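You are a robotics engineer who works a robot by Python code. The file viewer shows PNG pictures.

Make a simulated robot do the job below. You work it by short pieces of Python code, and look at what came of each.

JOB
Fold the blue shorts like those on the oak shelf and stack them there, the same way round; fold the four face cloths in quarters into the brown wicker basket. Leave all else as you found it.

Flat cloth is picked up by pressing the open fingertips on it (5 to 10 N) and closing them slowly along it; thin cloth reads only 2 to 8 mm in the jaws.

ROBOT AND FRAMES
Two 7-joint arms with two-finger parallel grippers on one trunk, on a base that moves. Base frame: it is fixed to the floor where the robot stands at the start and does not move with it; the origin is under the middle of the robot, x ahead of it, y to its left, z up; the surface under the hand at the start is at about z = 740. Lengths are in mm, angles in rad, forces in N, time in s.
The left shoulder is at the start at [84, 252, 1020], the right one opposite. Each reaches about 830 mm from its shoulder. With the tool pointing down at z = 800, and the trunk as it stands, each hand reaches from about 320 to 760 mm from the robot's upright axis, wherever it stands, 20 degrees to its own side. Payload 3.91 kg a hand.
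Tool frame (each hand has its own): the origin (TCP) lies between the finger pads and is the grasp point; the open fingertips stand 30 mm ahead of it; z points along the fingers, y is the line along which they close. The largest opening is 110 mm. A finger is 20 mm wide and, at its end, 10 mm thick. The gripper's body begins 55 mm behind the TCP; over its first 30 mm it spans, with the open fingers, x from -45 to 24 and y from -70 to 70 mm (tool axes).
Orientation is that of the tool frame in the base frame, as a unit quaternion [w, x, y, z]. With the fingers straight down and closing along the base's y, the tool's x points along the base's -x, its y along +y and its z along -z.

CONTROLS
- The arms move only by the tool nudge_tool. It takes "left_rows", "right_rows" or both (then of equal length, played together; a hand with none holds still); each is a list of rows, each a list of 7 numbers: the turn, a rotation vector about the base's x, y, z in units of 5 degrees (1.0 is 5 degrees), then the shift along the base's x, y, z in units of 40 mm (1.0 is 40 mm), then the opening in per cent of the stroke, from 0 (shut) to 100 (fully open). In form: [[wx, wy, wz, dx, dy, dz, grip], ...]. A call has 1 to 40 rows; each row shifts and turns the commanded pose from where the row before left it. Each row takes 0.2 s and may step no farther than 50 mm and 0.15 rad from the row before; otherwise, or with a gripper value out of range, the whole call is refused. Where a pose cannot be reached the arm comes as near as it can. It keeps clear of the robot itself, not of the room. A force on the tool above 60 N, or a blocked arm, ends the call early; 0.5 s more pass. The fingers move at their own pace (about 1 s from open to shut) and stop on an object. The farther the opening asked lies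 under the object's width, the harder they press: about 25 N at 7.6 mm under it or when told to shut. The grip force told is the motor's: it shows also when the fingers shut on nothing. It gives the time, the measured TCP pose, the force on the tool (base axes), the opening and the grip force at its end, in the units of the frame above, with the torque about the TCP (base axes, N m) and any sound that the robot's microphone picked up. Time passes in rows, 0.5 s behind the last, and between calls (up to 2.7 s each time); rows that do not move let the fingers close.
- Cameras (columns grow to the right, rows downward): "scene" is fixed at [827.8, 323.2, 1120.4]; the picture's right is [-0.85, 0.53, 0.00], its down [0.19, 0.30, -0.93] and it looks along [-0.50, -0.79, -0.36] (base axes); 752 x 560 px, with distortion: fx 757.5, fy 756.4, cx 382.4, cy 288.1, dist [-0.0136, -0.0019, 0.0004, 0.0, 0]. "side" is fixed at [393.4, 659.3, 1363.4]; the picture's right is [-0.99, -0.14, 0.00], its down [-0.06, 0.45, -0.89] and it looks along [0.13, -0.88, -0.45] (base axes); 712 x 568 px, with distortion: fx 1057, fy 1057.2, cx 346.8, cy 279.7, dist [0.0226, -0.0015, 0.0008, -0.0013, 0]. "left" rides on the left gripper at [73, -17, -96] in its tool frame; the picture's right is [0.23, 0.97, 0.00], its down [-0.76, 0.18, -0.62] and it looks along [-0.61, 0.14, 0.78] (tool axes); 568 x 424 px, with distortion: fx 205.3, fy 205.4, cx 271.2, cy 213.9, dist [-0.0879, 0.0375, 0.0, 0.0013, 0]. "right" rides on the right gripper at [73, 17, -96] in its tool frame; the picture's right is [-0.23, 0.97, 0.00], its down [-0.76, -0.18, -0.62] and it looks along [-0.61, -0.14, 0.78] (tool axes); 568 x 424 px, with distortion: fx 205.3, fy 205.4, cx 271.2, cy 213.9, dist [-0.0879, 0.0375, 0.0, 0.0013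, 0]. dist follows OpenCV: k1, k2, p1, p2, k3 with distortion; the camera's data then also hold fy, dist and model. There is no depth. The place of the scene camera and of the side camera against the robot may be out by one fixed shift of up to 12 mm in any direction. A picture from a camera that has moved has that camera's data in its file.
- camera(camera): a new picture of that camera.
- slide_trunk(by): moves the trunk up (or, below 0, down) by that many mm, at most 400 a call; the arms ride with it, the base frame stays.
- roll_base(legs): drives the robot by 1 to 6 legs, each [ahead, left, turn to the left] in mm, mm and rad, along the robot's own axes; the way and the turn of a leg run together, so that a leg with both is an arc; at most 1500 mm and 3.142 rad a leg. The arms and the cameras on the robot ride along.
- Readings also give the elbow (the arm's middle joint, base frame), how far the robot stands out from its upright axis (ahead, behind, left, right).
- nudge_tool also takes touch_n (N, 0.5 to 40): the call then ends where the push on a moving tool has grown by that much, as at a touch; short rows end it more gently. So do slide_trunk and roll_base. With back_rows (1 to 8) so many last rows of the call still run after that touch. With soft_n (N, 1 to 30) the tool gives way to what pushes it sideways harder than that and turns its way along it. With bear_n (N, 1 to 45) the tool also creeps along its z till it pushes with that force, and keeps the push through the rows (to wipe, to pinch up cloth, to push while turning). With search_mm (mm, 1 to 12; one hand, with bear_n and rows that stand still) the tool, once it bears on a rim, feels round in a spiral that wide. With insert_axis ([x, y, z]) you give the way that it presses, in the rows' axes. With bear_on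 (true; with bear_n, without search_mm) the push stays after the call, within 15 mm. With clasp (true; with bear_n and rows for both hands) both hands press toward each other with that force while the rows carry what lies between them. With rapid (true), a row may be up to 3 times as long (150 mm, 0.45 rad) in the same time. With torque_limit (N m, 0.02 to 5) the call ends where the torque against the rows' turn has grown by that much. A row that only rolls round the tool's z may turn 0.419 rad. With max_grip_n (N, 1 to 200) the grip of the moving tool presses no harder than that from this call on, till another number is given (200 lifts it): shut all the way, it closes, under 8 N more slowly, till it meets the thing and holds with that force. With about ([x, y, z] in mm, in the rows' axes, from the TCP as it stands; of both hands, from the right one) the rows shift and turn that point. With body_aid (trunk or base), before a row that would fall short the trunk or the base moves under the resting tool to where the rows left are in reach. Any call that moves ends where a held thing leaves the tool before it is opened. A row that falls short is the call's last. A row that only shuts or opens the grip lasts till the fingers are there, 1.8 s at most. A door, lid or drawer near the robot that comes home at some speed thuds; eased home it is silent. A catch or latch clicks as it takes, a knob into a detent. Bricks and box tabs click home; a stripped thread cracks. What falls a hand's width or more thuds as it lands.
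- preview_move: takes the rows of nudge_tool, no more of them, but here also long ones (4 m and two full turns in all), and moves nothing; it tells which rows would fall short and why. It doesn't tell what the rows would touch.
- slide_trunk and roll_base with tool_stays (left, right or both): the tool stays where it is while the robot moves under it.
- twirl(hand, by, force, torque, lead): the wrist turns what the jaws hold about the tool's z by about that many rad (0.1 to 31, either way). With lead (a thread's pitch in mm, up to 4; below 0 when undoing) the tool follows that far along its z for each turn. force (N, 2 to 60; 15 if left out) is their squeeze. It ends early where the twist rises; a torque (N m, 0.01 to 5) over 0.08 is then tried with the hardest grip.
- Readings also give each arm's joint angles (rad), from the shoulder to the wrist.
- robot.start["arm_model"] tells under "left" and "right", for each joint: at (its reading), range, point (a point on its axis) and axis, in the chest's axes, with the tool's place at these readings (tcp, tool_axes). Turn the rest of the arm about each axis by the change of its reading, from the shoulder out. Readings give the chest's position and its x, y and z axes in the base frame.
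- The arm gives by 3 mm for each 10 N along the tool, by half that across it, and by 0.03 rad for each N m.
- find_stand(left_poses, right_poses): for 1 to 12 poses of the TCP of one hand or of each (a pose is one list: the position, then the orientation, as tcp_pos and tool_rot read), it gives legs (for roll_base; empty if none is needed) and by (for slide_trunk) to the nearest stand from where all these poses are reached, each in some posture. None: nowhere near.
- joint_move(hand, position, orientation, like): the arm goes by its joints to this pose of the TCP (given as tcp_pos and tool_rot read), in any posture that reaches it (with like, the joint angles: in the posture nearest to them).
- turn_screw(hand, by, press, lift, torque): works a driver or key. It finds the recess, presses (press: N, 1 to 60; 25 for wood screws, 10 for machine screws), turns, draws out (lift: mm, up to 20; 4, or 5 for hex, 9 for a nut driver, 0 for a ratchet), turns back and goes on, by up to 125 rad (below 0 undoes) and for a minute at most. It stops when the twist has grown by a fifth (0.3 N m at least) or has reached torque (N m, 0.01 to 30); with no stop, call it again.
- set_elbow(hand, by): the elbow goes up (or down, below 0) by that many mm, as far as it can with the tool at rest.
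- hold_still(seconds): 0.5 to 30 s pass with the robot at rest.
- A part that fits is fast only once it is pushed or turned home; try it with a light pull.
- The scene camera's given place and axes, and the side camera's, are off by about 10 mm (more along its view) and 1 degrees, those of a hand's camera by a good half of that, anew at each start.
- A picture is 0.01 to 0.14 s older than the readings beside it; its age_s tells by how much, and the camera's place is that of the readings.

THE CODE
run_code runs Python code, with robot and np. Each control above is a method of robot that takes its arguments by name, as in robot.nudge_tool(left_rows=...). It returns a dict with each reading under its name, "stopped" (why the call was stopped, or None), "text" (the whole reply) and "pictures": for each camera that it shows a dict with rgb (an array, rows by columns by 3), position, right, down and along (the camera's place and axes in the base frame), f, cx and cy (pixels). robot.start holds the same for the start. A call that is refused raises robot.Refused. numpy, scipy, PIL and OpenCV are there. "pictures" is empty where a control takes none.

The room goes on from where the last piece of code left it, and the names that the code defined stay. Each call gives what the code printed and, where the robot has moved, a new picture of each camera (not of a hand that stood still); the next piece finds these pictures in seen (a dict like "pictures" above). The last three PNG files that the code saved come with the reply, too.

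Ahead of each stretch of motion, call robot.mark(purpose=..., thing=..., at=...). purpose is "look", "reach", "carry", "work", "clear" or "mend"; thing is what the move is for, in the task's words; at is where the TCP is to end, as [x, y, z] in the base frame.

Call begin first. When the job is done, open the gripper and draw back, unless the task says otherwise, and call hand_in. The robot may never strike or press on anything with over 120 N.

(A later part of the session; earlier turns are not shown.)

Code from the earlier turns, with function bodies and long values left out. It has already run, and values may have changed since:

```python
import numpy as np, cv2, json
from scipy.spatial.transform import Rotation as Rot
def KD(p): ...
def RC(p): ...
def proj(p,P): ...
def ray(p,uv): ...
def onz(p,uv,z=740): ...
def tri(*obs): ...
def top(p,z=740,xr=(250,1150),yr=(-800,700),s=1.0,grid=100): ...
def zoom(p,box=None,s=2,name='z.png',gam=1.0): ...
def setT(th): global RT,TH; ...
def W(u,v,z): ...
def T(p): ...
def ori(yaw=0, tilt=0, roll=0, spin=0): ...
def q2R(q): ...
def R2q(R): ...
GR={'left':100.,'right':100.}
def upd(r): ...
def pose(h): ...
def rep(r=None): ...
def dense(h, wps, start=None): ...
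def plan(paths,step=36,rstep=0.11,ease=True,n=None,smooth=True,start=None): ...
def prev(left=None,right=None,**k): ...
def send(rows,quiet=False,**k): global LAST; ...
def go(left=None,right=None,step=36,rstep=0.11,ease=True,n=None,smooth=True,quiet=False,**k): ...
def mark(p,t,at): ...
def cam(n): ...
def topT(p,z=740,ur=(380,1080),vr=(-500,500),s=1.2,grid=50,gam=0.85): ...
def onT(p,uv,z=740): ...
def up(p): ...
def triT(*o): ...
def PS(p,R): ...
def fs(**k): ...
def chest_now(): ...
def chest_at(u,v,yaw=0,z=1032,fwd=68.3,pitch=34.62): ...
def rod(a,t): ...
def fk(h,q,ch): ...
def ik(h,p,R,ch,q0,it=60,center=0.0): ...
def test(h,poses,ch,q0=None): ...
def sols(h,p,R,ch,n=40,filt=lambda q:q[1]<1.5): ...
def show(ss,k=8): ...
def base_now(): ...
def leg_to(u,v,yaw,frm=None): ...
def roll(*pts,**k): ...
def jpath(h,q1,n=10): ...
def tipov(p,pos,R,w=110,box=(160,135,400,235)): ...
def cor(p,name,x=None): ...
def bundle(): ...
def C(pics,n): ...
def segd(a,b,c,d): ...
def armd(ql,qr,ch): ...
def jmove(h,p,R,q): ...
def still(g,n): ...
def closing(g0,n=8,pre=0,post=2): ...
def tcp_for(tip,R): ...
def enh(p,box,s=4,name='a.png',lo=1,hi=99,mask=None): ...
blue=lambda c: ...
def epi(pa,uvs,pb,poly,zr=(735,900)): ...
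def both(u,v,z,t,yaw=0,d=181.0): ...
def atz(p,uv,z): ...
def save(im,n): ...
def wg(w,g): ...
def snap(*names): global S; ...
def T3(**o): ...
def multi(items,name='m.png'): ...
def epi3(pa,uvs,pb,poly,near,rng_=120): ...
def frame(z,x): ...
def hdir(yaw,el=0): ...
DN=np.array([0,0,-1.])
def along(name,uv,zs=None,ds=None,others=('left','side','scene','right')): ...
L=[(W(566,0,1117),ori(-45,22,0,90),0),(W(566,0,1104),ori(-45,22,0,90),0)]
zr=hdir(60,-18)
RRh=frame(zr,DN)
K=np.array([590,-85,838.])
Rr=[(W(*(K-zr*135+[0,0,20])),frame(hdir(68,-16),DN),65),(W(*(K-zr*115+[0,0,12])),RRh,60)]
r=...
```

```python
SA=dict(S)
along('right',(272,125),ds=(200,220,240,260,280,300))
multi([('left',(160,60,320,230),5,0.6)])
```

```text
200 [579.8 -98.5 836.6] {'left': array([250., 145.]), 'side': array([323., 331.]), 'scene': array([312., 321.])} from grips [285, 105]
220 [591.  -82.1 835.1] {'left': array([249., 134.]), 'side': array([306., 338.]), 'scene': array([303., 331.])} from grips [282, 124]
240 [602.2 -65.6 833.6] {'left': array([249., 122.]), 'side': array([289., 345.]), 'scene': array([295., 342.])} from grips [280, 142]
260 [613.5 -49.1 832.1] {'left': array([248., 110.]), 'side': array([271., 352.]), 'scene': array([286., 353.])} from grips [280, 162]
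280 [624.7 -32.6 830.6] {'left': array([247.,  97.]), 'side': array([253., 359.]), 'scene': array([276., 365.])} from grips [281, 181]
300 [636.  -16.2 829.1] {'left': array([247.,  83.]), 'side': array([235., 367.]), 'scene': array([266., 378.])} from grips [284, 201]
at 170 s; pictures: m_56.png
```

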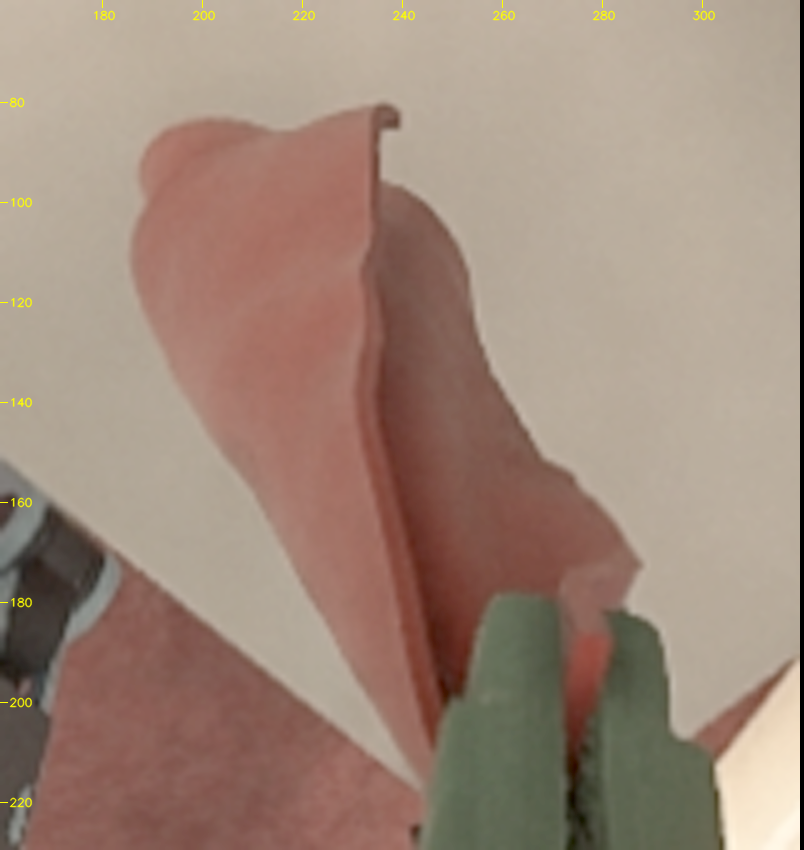

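```python
zr=hdir(84,-20);RRh=frame(zr,DN)
Rr=[(W(592,-172,872),RRh,55)]
r=prev(None,Rr)
if 'fall short' not in r['text']:
    mark('reach','red face cloth, neighbouring corner',Rr[-1][0]);r=go(None,Rr,step=20,rstep=0.1)
    snap();multi([('right',(160,0,380,260),4,0.55)])
```

```text
5 rows: every row is in reach
t 172.6 stopped: None
  left uvz [5.6520e+02 2.0000e-01 1.1038e+03] z [ 0.27 -0.27 -0.93] y [ 0.65 -0.66  0.38] F [-0.2 -0.6 -0.1] w 3.0 gf 25.3 elb [ 470.6  321.  1422.2] q [ 2.35  0.49 -2.15  2.26  1.53 -0.8  -0.63]
  right uvz [ 591.3 -171.9  872.2] z [ 0.1   0.93 -0.34] y [-0.99  0.11 -0.  ] F [-0.  -0.3 -0.2] w 61.9 gf 0.1 elb [ 365.  -543.8 1058.1] q [ 0.75  0.83 -1.23  1.65  2.35 -0.59 -1.68]
at 173 s; pictures: scene, right, side, m_57.png
```

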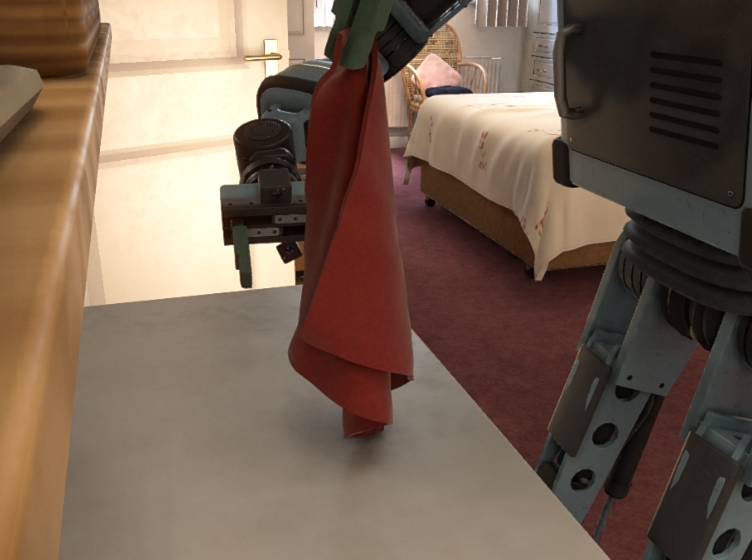

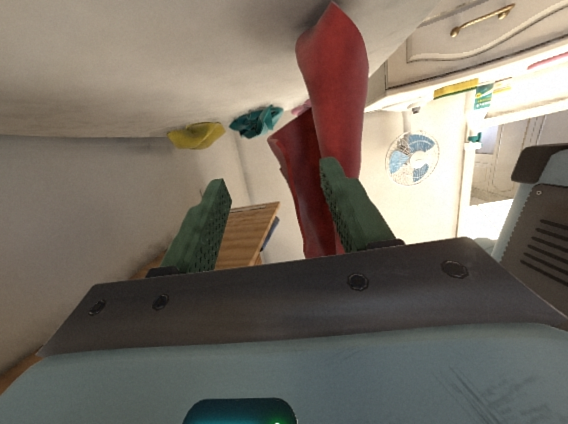

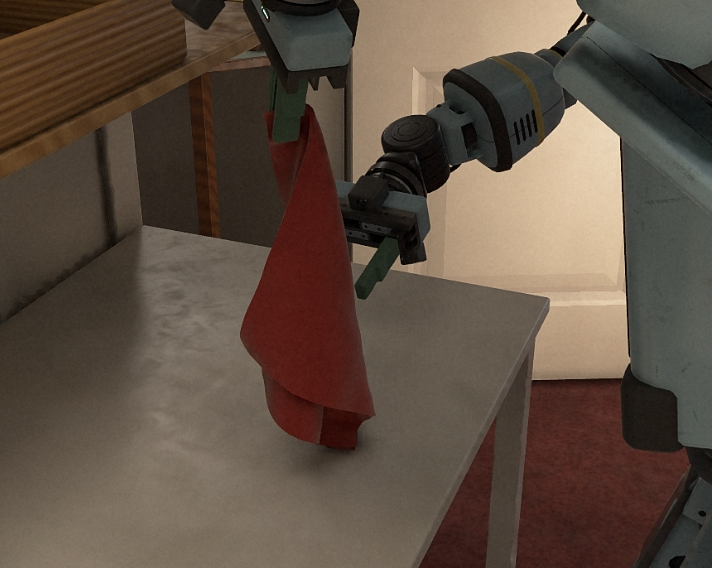

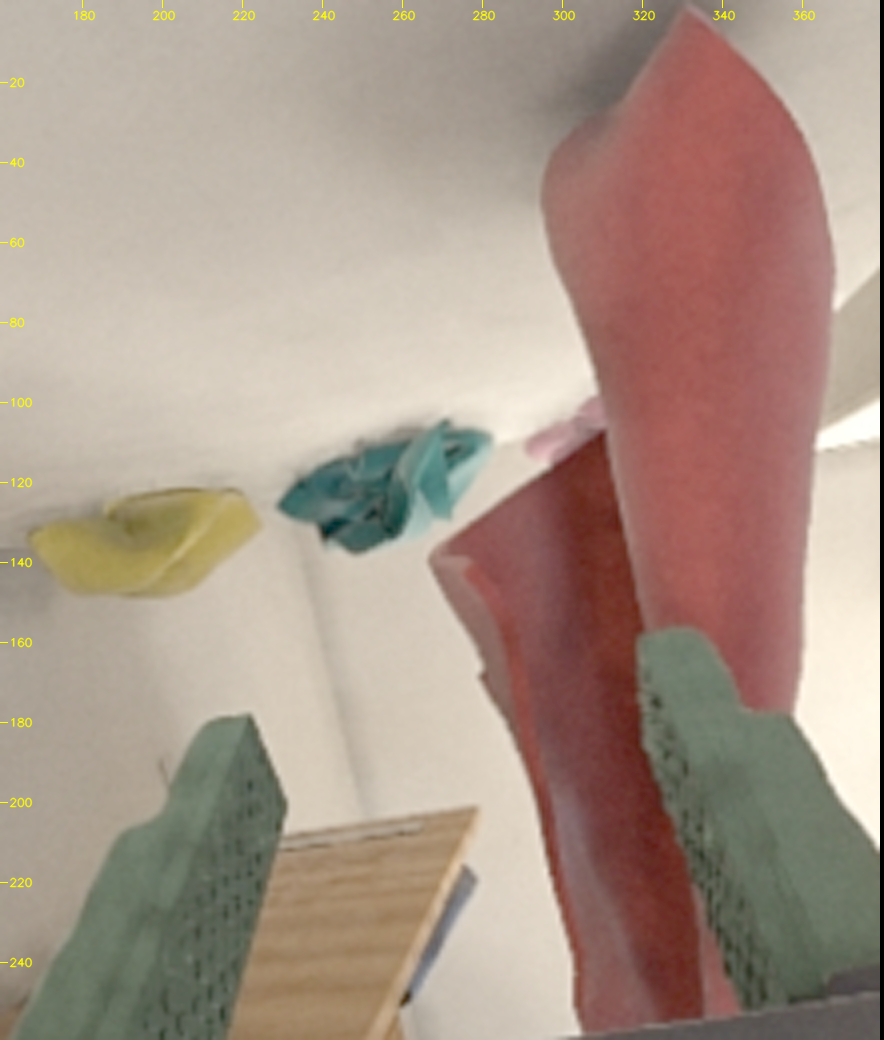

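```python
K,e=triT((SA['right'],(272,125)),(S['right'],(276,140)));print(K,e)
epi3(S['right'],[(282,147),(288,165),(293,195),(300,230)],SA['right'],[(272,125),(280,138),(286,165),(295,195),(303,225)],K,80)
epi3(S['right'],[(268,137),(285,125),(305,111)],SA['right'],[(272,125),(290,113),(309,100)],K,100);
```

```text
[598.5 -71.1 834. ] [0.1, 0.1]
(282, 147) [593.6 -73.4 841.5] 0.1
(288, 165) [591.4 -70.7 859.6] 0.2
(293, 195) [592.6 -65.  891.8] 0.2
(300, 230) [592.8 -56.7 936. ] 0.1
(268, 137) [614.3 -29.3 826.9] 0.0
(285, 125) [594.6 -10.6 816.4] 0.1
(305, 111) [567.9 -38.9 810. ] 6.7
at 173 s; pictures: none, as the robot has not moved
```

```python
zr=hdir(76,-14);RRh=frame(zr,DN)
Rr=[(W(594,-74,853),RRh,48)]
r=prev(None,Rr)
if 'fall short' not in r['text']:
    mark('reach','red face cloth, neighbouring corner',Rr[-1][0]);r=go(None,Rr,step=22,rstep=0.1,quiet=True)
    Qa=cam('right')
    r=send({'right_rows':closing(48,3,post=1)})
    snap();multi([('right',(180,80,380,260),4,0.55)]);zoom(Qa,(180,80,380,260),4,'a.png',0.55)
```

```text
4 rows: every row is in reach
t 185.5 stopped: None
  left uvz [5.6530e+02 2.0000e-01 1.1038e+03] z [ 0.27 -0.27 -0.93] y [ 0.65 -0.66  0.38] F [-0.  -0.7 -0.5] w 3.0 gf 25.2 elb [ 470.6  321.  1422.2] q [ 2.35  0.49 -2.15  2.25  1.53 -0.8  -0.63]
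  right uvz [594.2 -73.7 853. ] z [ 0.23  0.94 -0.24] y [-0.97  0.24 -0.  ] F [-0.1  0.1 -0.2] w 3.7 gf 10.1 elb [ 368.4 -478.8 1006. ] q [ 0.66  0.59 -1.22  1.58  2.32 -0.36 -1.71]
at 186 s; pictures: scene, right, side, m_58.png, a_59.png
```

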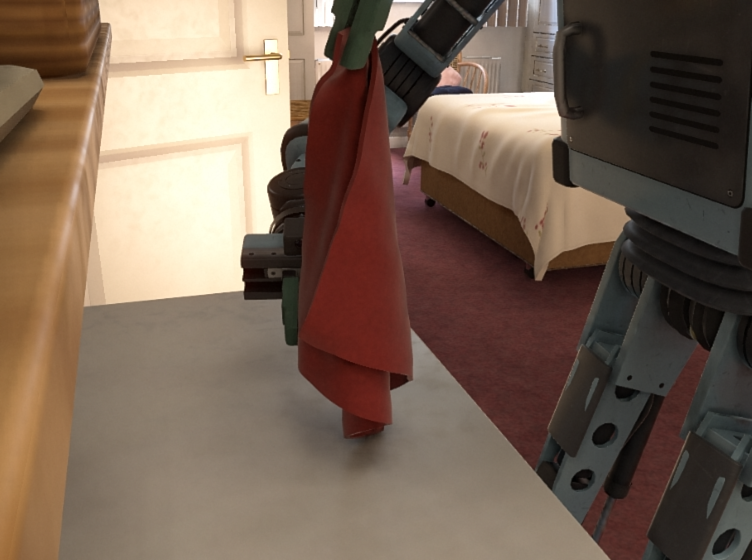

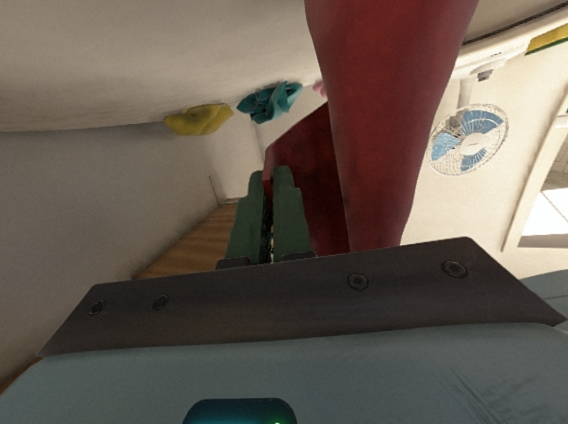

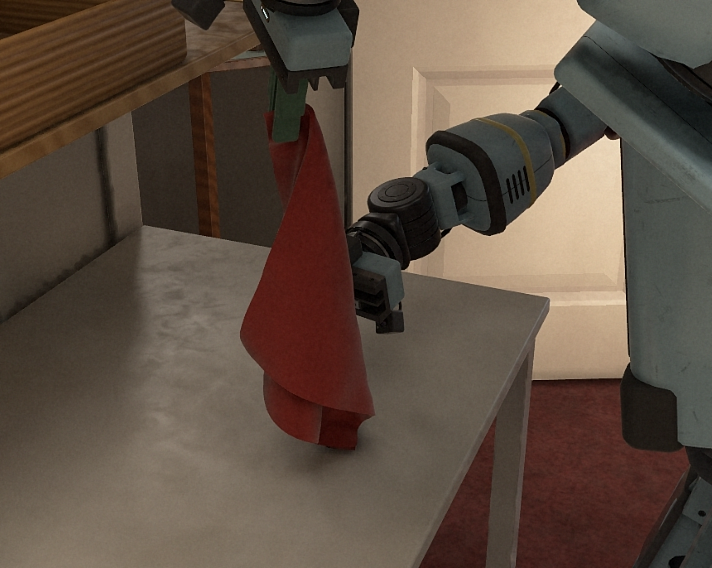

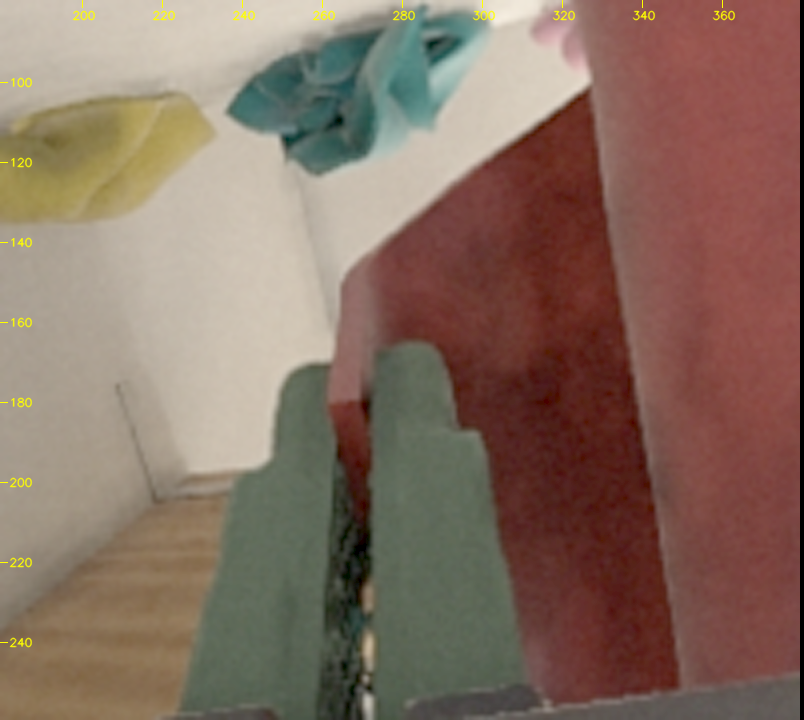

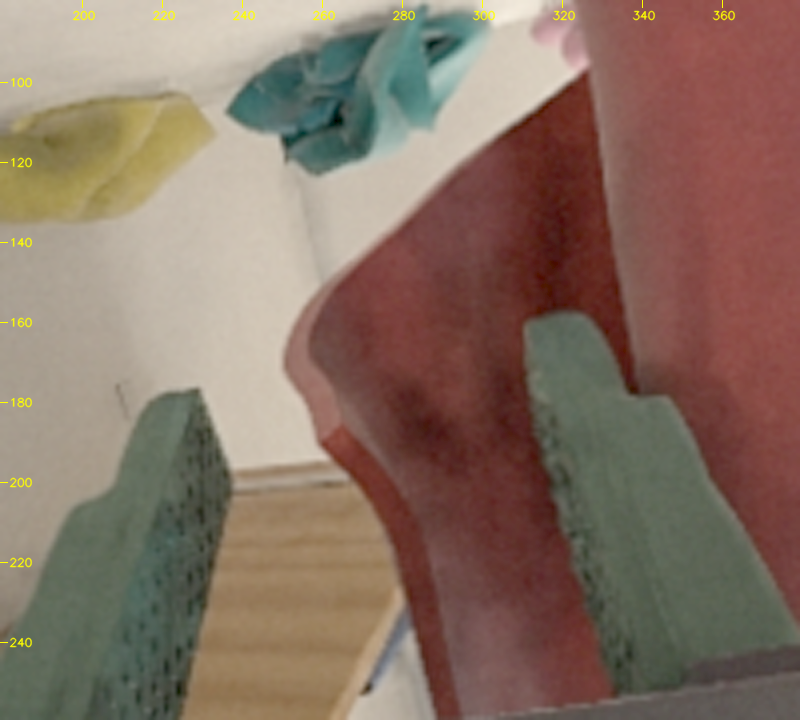

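```python
def Lhold(rollin,sp):   # fingers lean to the right by rollin, spin about the tool
    return ori(0,0,-rollin,sp)
L=[(W(580,25,1100),ori(-20,12,-28,135),0),(W(600,40,1085),Lhold(52,205),0)]
Rr=[(W(598,-170,950),ori(-5,0,50,-90),0),(W(595,-215,1080),ori(0,0,18,-90),0)]
r=prev(L,Rr,step=22,rstep=0.1)
test('left',[w[:2] for w in L],chest_now());test('right',[w[:2] for w in Rr],chest_now())
if 'fall short' not in r['text']:
    mark('work','red face cloth, spread it',Rr[-1][0]);r=go(L,Rr,step=22,rstep=0.1)
```

```text
17 rows: every row is in reach
left [ 580.   25. 1100.] err 0.0 0.0 q [ 2.15  0.74 -2.06  2.11  1.97 -0.76 -1.62] elbow [ 459.  392. 1353.] wrist [ 578.  121. 1264.]
left [ 600.   40. 1085.] err 0.0 0.0 q [ 1.75  0.96 -1.78  2.03  2.16 -0.66 -2.87] elbow [ 430.  442. 1256.] wrist [ 600.  190. 1202.]
right [ 598. -170.  950.] err 0.0 0.0 q [ 1.61  0.86 -2.02  1.94  2.06 -0.36 -0.95] elbow [ 451. -552. 1217.] wrist [ 585. -315. 1072.]
right [ 595. -215. 1080.] err 0.0 0.0 q [ 2.14  0.78 -2.07  2.06  1.9  -0.98 -0.46] elbow [ 454. -534. 1347.] wrist [ 595. -274. 1261.]
t 189.4 stopped: None
  left uvz [ 600.3   39.3 1084.8] z [-0.   -0.79 -0.62] y [-0.42 -0.56  0.71] F [-0.5 -0.8  0.5] w 3.0 gf 25.1 elb [ 429.8  441.4 1251.1] q [ 1.72  0.96 -1.74  2.03  2.14 -0.68 -2.85]
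  right uvz [ 595.2 -214.9 1079.7] z [ 0.    0.31 -0.95] y [-1.  0.  0.] F [-0.1  1.1 -0.6] w 3.6 gf 10.1 elb [ 453.  -527.9 1362.1] q [ 2.2   0.76 -2.15  2.06  1.94 -0.93 -0.48]
at 190 s; pictures: scene, right, left, side
```

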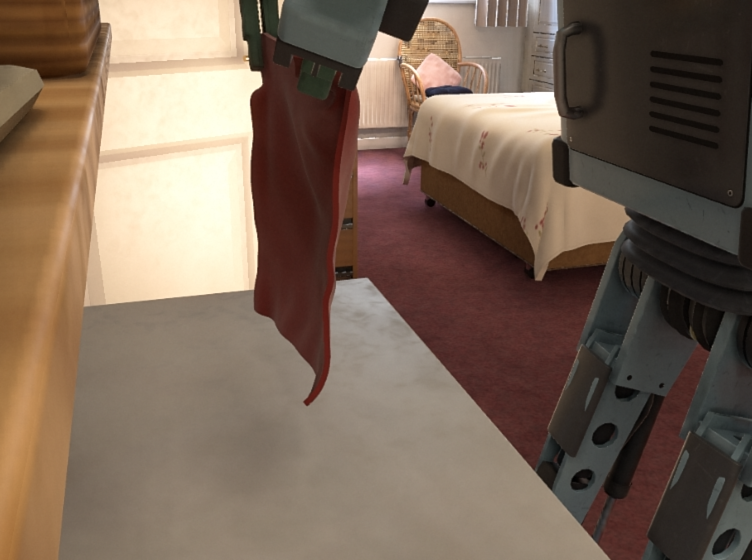

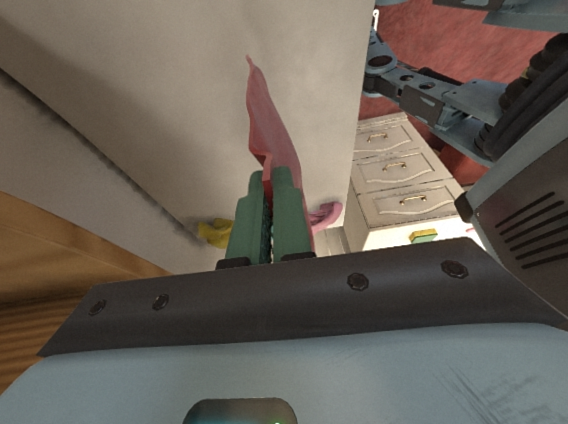

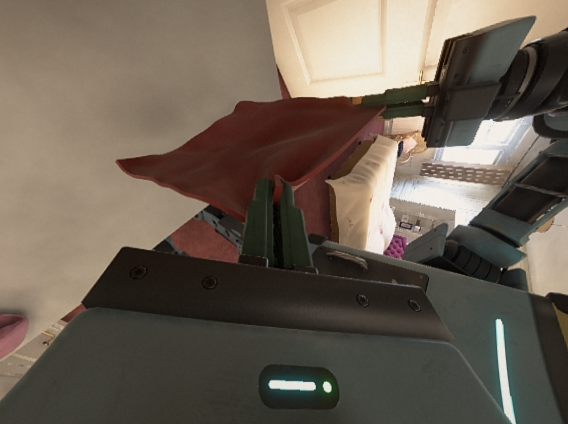

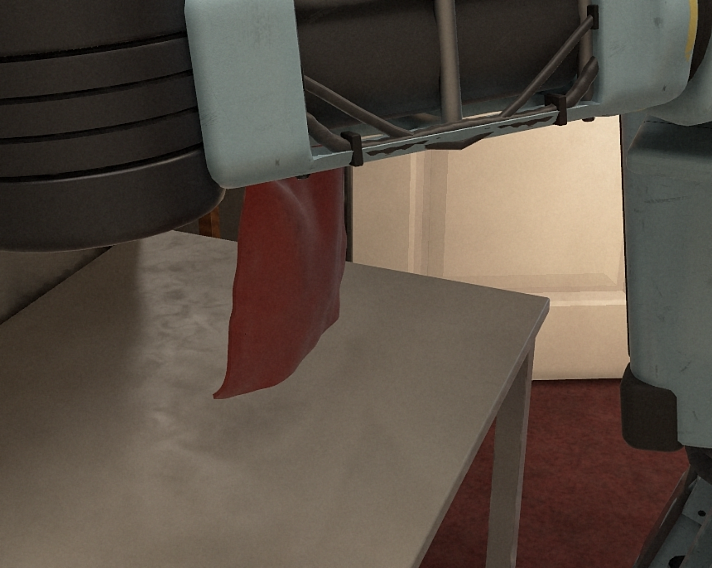

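```python
snap();multi([('scene',(220,0,390,420),2.4,0.6),('side',(195,160,370,420),3.5,0.6),('left',(100,70,420,240),3,0.55)])
```

```text
at 191 s; pictures: m_60.png
```

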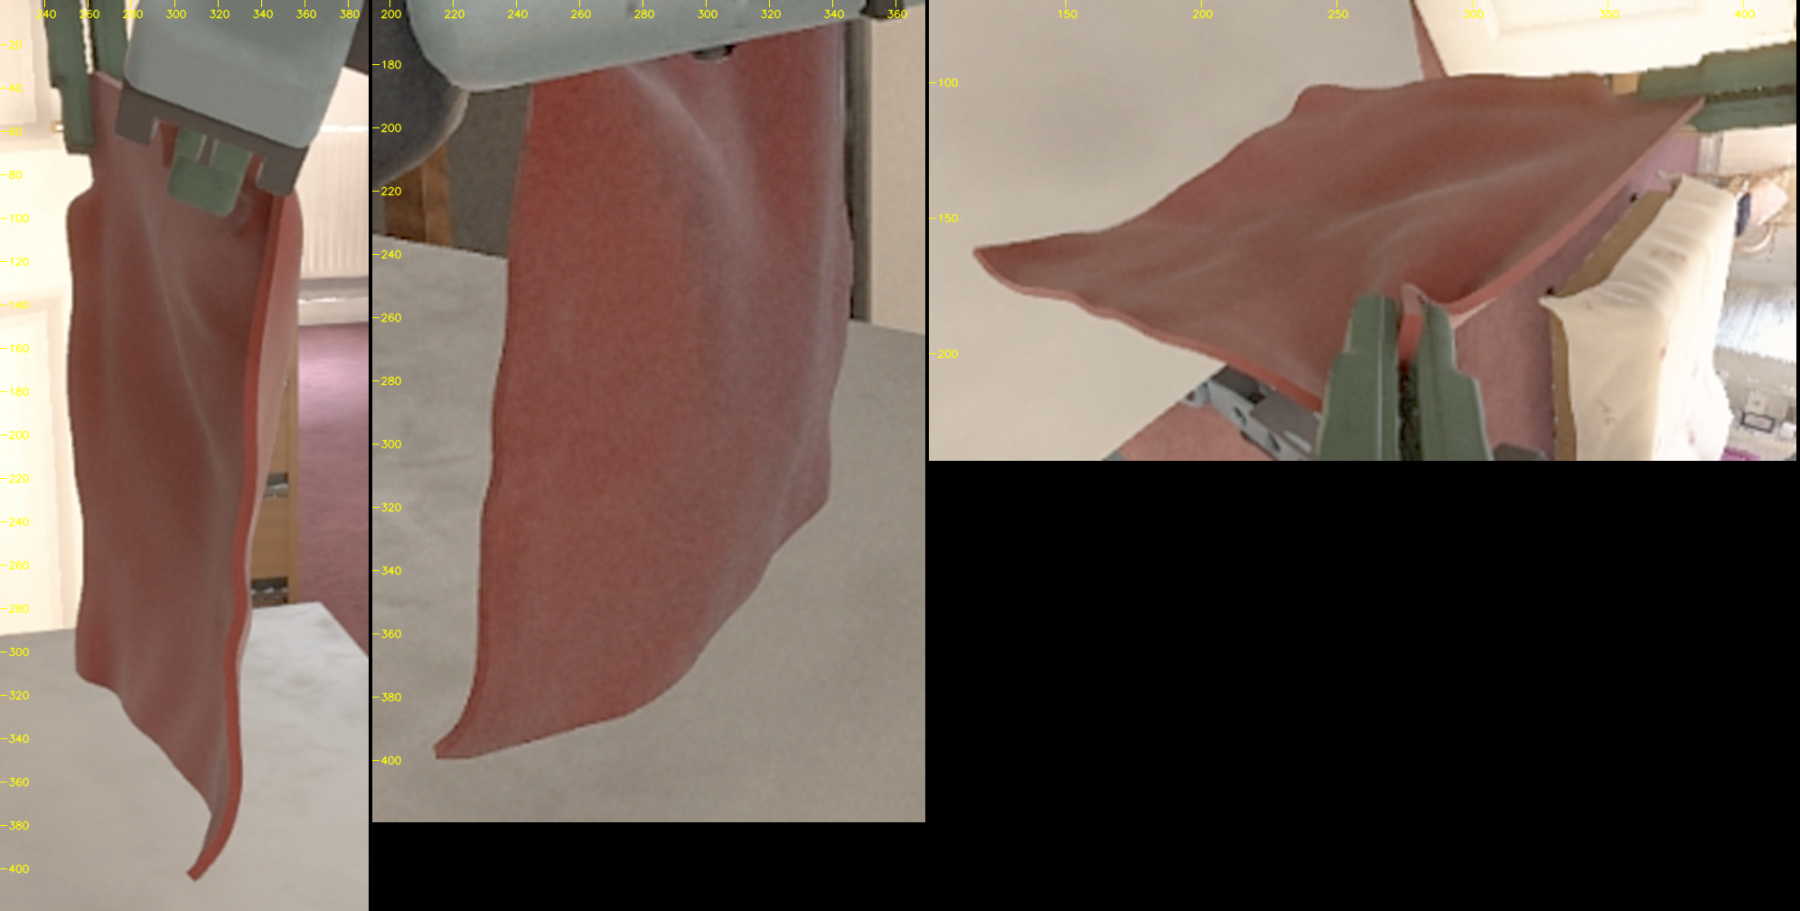

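```python
BL=T3(scene=(308,404),side=(215,398),left=(116,163));BR=T3(scene=(255,311),side=(338,318),left=(238,102))
def pair(u,z,RLh,RRh,vl=40,vr=-216,dl=(0,0,5)):
    return (W(u+dl[0],vl,z+dl[2]),RLh,0),(W(u,vr,z),RRh,0)
ws=[pair(617,1060,Lhold(52,205),ori(0,0,18,-90),dl=(0,0,0)),pair(606,1022,Lhold(52,208),ori(0,5,18,-90),dl=(0,0,0)),pair(540,965,Lhold(52,215),ori(0,12,18,-90),dl=(0,0,0)),pair(462,900,Lhold(52,215),ori(0,0,18,-90),dl=(8,0,0))]
L=[w[0] for w in ws];Rr=[w[1] for w in ws]
r=prev(L,Rr,step=18)
if 'fall short' not in r['text']:
    mark('work','red face cloth, fold in half',Rr[-1][0]);r=go(L,Rr,step=18)
```

```text
[617.6  52.1 840.3] [1.1, 1.2, 0.9]
[ 614.6 -221.1  792.2] [7.6, 10.1, 3.2]
16 rows: every row is in reach
t 194.2 stopped: None
  left uvz [470.   39.9 899.7] z [-0.   -0.79 -0.62] y [-0.57 -0.51  0.65] F [-0.2 -1.2  0.8] w 3.0 gf 25.2 elb [ 389.4  452.5 1156.1] q [ 1.25  1.01 -1.91  2.18  1.48 -0.31 -2.87]
  right uvz [ 461.6 -216.3  900. ] z [ 0.    0.31 -0.95] y [-1. -0. -0.] F [-0.4  0.9 -0.4] w 3.6 gf 10.4 elb [ 452.  -552.  1217.1] q [ 1.63  0.85 -2.17  2.35  1.   -0.84  0.07]
at 194 s; pictures: scene, right, left, side
```

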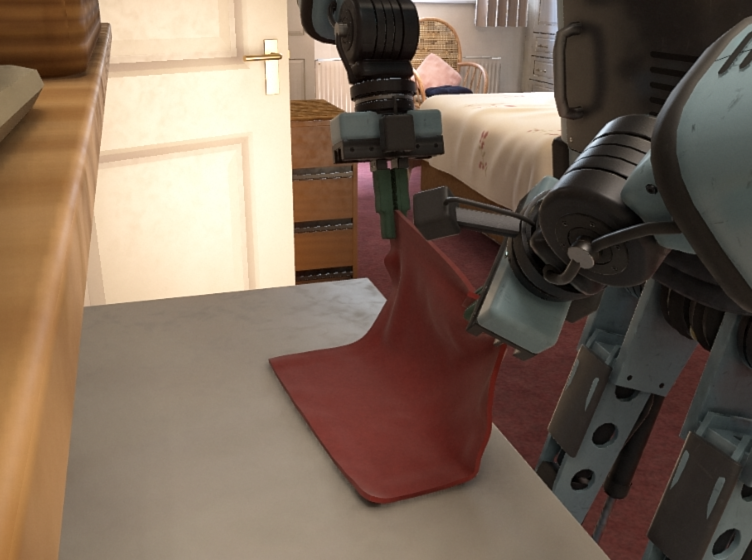

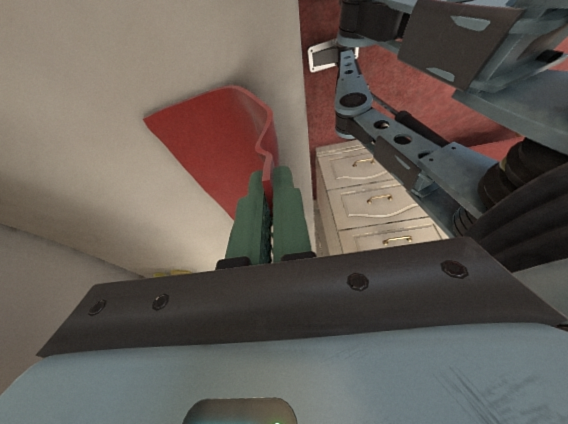

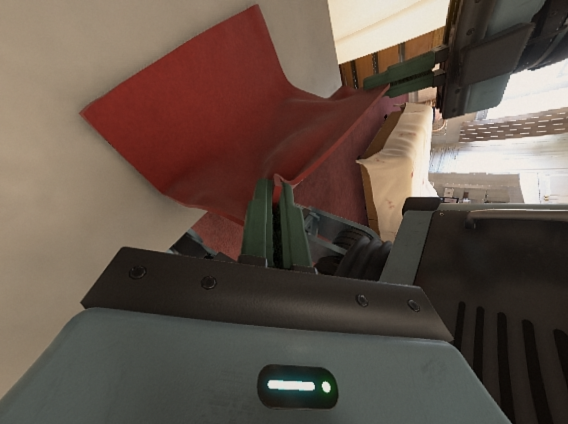

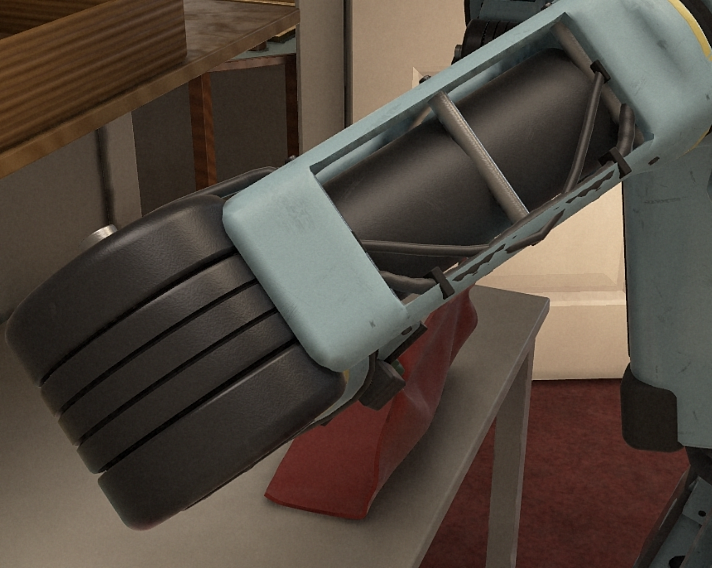

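```python
snap()
BL=T3(scene=(372,502),side=(265,496),left=(80,112));BR=T3(scene=(269,360),left=(258,5),right=(143,120))
print(onT(S['left'],[(80,112),(258,5)],742),onT(S['right'],[(143,120)],742),onT(S['scene'],[(372,502),(269,360)],742))
```

```text
[570.9  56.2 748.2] [2.3, 0.3, 2.0]
[ 603.8 -213.5  746.2] [1.9, 2.1, 0.2]
[[ 573.4   54.   742. ]
 [ 606.3 -222.1  742. ]] [[ 606.6 -211.7  742. ]] [[ 566.9   50.3  742. ]
 [ 602.  -218.2  742. ]]
at 194 s; pictures: none, as the robot has not moved
```

```python
def tipw(t,R,g=0): return (tcp_for(W(*t),R),R,g)
RLf=ori(20,0,-50,182);RRf=ori(7,-38,10,-90)
L=[tipw((505,19,848),ori(8,0,-51,202)),tipw((548,23,800),ori(15,0,-50,190)),tipw((568,24.5,759),RLf)]
Rr=[tipw((510,-205,850),ori(3,-14,15,-90)),tipw((560,-202,800),ori(5,-28,12,-90)),tipw((581,-200,756),RRf)]
r=prev(L,Rr,step=16)
if 'fall short' not in r['text']:
    mark('work','red face cloth, fold in half',Rr[-1][0]);r=go(L,Rr,step=16)
```

```text
13 rows: every row is in reach
t 197.6 stopped: None
  left uvz [559.8  46.1 778.1] z [ 0.27 -0.72 -0.65] y [ 0.19 -0.62  0.76] F [-0.2 -1.1 -0.1] w 3.0 gf 24.9 elb [ 379.5  407.7 1066.9] q [ 0.87  0.81 -1.61  1.73  1.14 -0.21 -1.98]
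  right uvz [ 599.4 -202.7  779.1] z [-0.62  0.1  -0.78] y [-0.78 -0.09  0.61] F [-0.6 -0.2  0. ] w 3.5 gf 9.8 elb [ 514.8 -362.6 1113. ] q [ 1.31  0.22 -2.01  0.86  2.1  -1.41 -1.11]
at 198 s; pictures: scene, right, left, side
```

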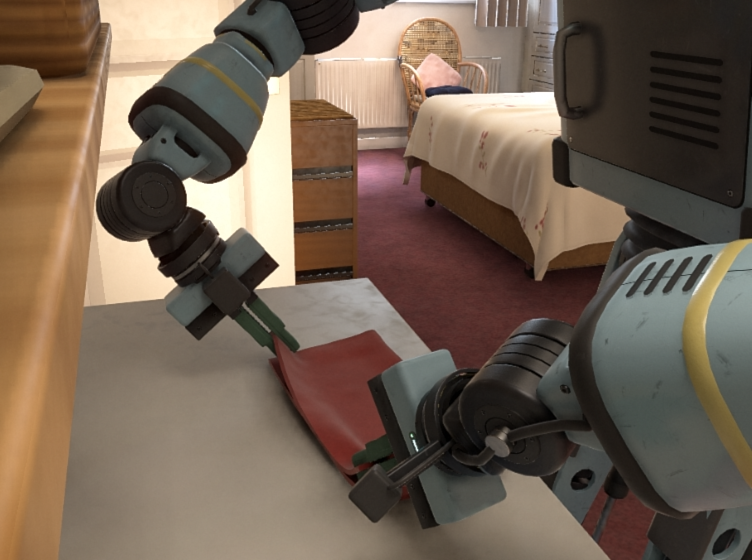

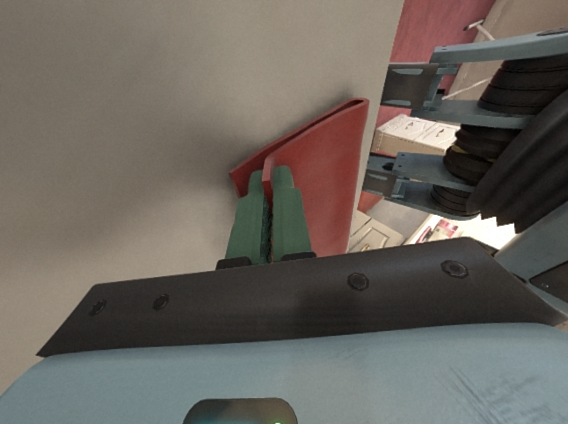

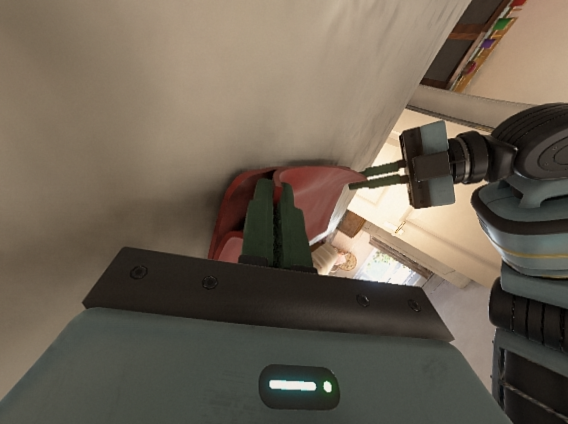

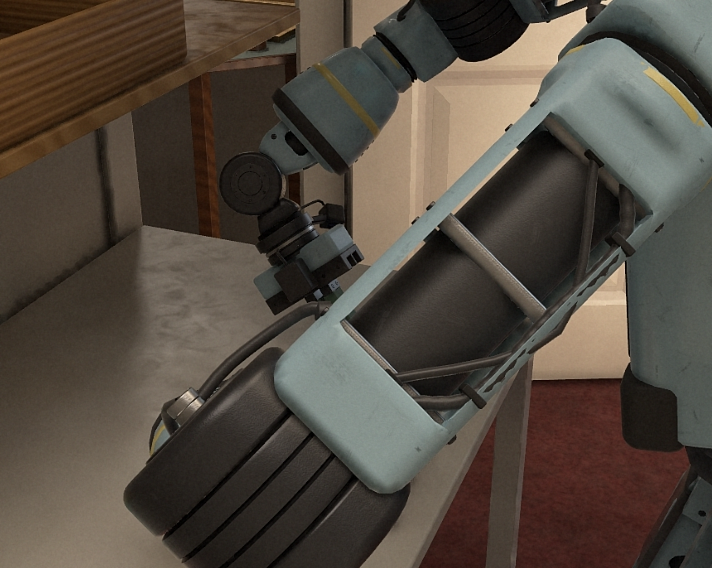

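```python
def back(h,d,up=0,g=18):
    p,R=pose(h);return (p-R.apply([0,0,d])+[0,0,up],R,g)
def chain(*parts):
    # parts: (left wps, right wps, plan kwargs); played in one call without a stop
    st={h:pose(h) for h in('left','right')};G0=dict(GR);rows={}
    for L,Rr,k in parts:
        paths={h:w for h,w in(('left',L),('right',Rr)) if w}
        o=plan(paths,start=st,**k);n=len(next(iter(o.values())))
        for h in('left','right'):
            if h in paths:
                Ps,Rs,Gs=dense(h,paths[h],st[h]);st[h]=(Ps[-1],Rs[-1]);GR[h]=Gs[-1]
            if any(p[0 if h=='left' else 1] for p in parts): rows.setdefault(h+'_rows',[]).extend(o.get(h+'_rows') or still(GR[h],n))
    GR.update(G0);return rows
def pv(rows):
    n=len(next(iter(rows.values())))
    if n>40:
        k=int(np.ceil(n/40));r2={}
        for a,b in rows.items():
            r2[a]=[]
            for i in range(0,n,k):
                R=Rot.identity();d=np.zeros(3)
                for x in b[i:i+k]: R=Rot.from_rotvec(np.array(x[:3])*np.radians(5))*R;d+=x[3:6]
                r2[a].append([float(t) for t in np.r_[R.as_rotvec()/np.radians(5),d,x[6]]])
        rows=r2
    r=robot.preview_move(**rows);print(n,'rows:',r['text']);return 'fall short' not in r['text']
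Rp=ori(7,30,0,180)
rows=chain(([back('left',0,3)],[back('right',0,2)],dict(n=2,ease=False)),
 ([back('left',42,6),(W(535,40,860),ori(14,15,-30,181),50),(W(495,-80,850),Rp,70)],[back('right',42,6),(W(610,-260,865),ori(5,-20,18,-90),50),(W(560,-370,950),ori(0,0,35,-90),70)],dict(step=25)))
if pv(rows):
    mark('clear','red face cloth',W(495,-80,850));r=send(rows)
    snap();save(np.hstack([topT(S['scene'],748,(400,680),(-280,110),2.2,50,0.6),topT(S['left'],748,(400,680),(-280,110),2.2,50,0.6)]),'t.png')
```

```text
15 rows: every row is in reach
t 201.2 stopped: None
  left uvz [495.6 -80.  850.5] z [ 0.49  0.06 -0.87] y [ 0.12 -0.99  0.  ] F [ 0.2 -0.6 -0.4] w 78.1 gf 0.0 elb [427.8 216.4 999.9] q [ 0.85  0.18 -1.61  1.94  0.18 -1.81 -1.4 ]
  right uvz [ 561.  -370.4  950.3] z [-0.01  0.57 -0.82] y [-1.   -0.    0.01] F [-0.3 -0.1 -0.5] w 75.3 gf 0.1 elb [ 326.5 -632.5 1232.1] q [ 1.6   1.32 -1.9   1.95  1.99 -0.87 -1.23]
at 201 s; pictures: scene, right, left, side, t_61.png
```

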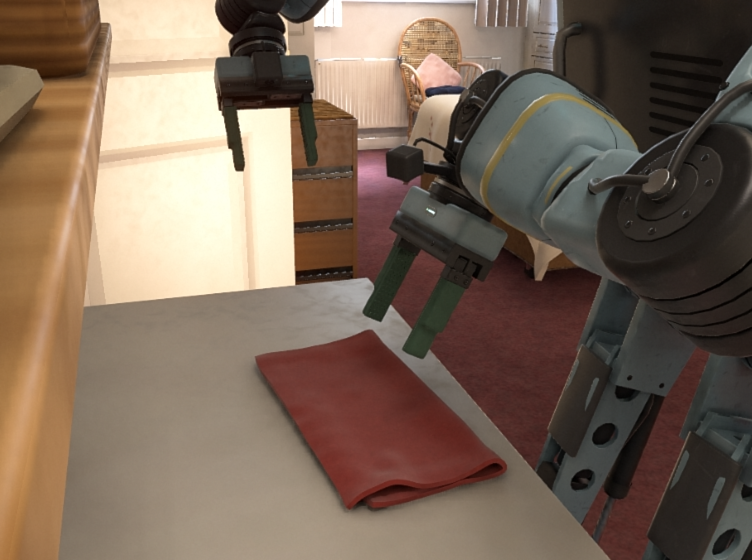

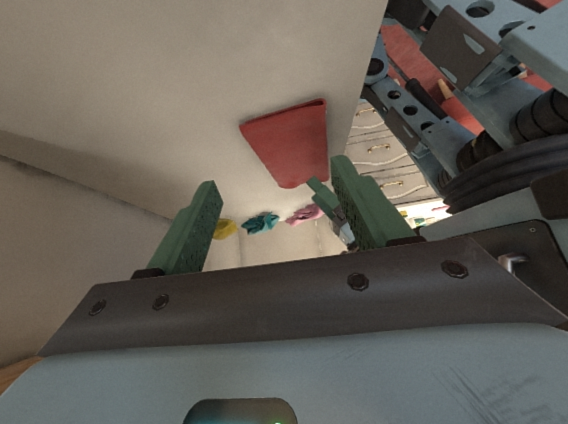

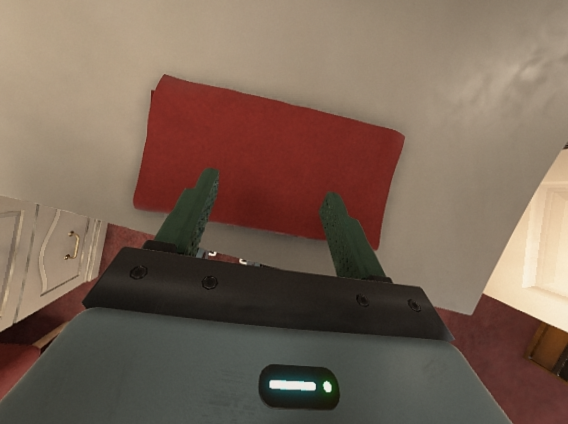

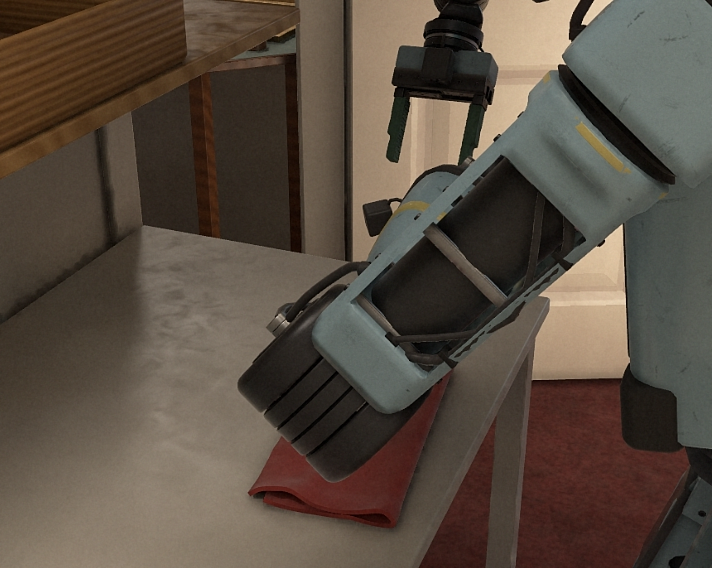

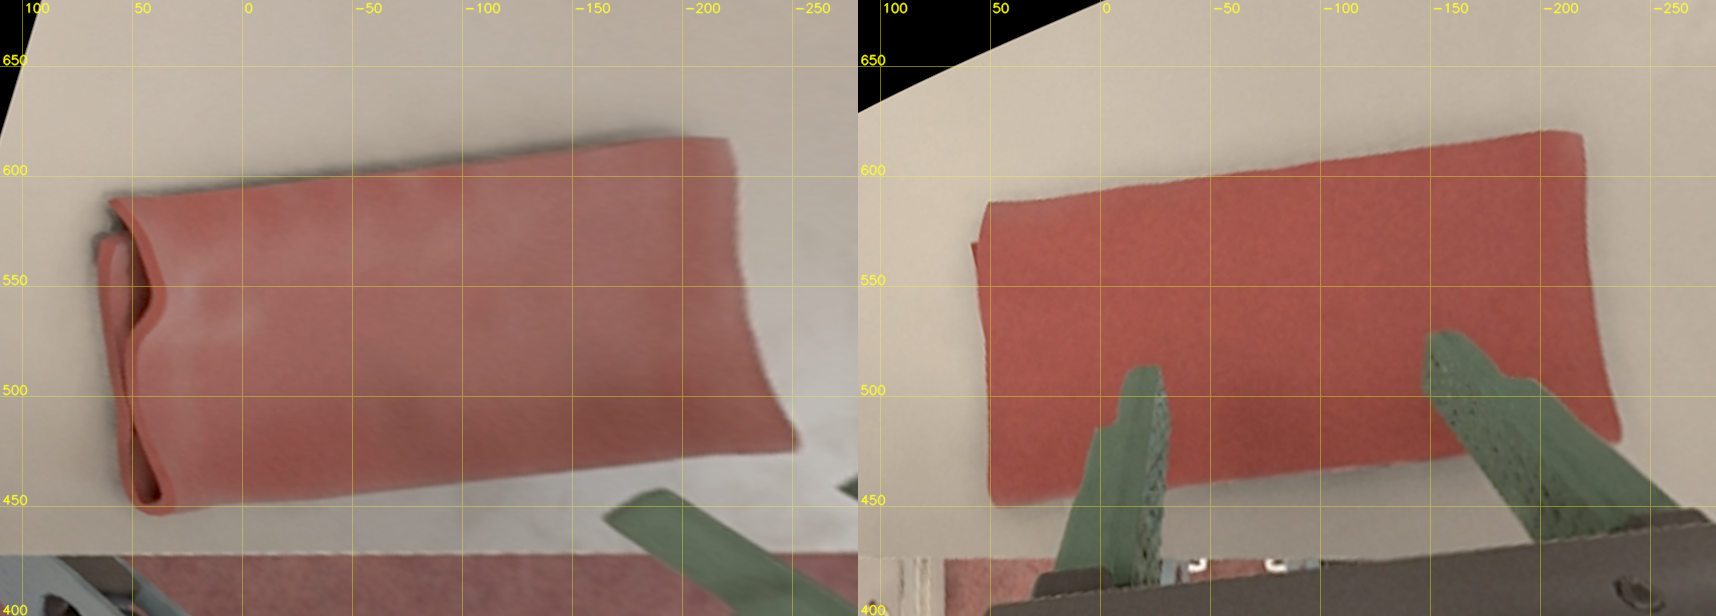

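```python
Rp=ori(6.3,30,0,180)
L=[tipw((543,-87,758),Rp,64)]
mark('reach','red face cloth, middle of the strip',L[0][0]);r=go(L,step=25,quiet=True)
r=send({'left_rows':still(64,5)},bear_n=7)
r=send({'left_rows':closing(64,9)},bear_n=7)
```

```text
t 203.8 stopped: None
  left uvz [532.3 -88.5 778.3] z [ 0.5   0.06 -0.87] y [ 0.11 -0.99 -0.  ] F [-2.2  0.8  6.9] w 70.0 gf 0.0 elb [422.7 204.8 993.9] q [ 0.83  0.14 -1.64  1.65  0.15 -1.55 -1.42]
  right uvz [ 560.5 -370.4  950.1] z [-0.01  0.57 -0.82] y [-1.   -0.01  0.01] F [-0.2  0.1 -0.3] w 75.3 gf 0.0 elb [ 326.5 -632.5 1232.1] q [ 1.6   1.31 -1.9   1.95  1.99 -0.87 -1.23]
t 206.9 stopped: None
  left uvz [533.9 -88.5 778.5] z [ 0.5   0.05 -0.86] y [ 0.11 -0.99  0.01] F [-0.4 -0.8  8.3] w 8.8 gf 24.7 elb [422.5 205.7 994. ] q [ 0.83  0.15 -1.64  1.65  0.14 -1.55 -1.42]
  right uvz [ 560.7 -370.5  950.2] z [-0.01  0.57 -0.82] y [-1.   -0.01  0.01] F [-0.3  0.1 -0.5] w 75.3 gf 0.1 elb [ 326.5 -632.5 1232.1] q [ 1.6   1.31 -1.9   1.95  1.99 -0.87 -1.23]
at 207 s; pictures: scene, left, side
```

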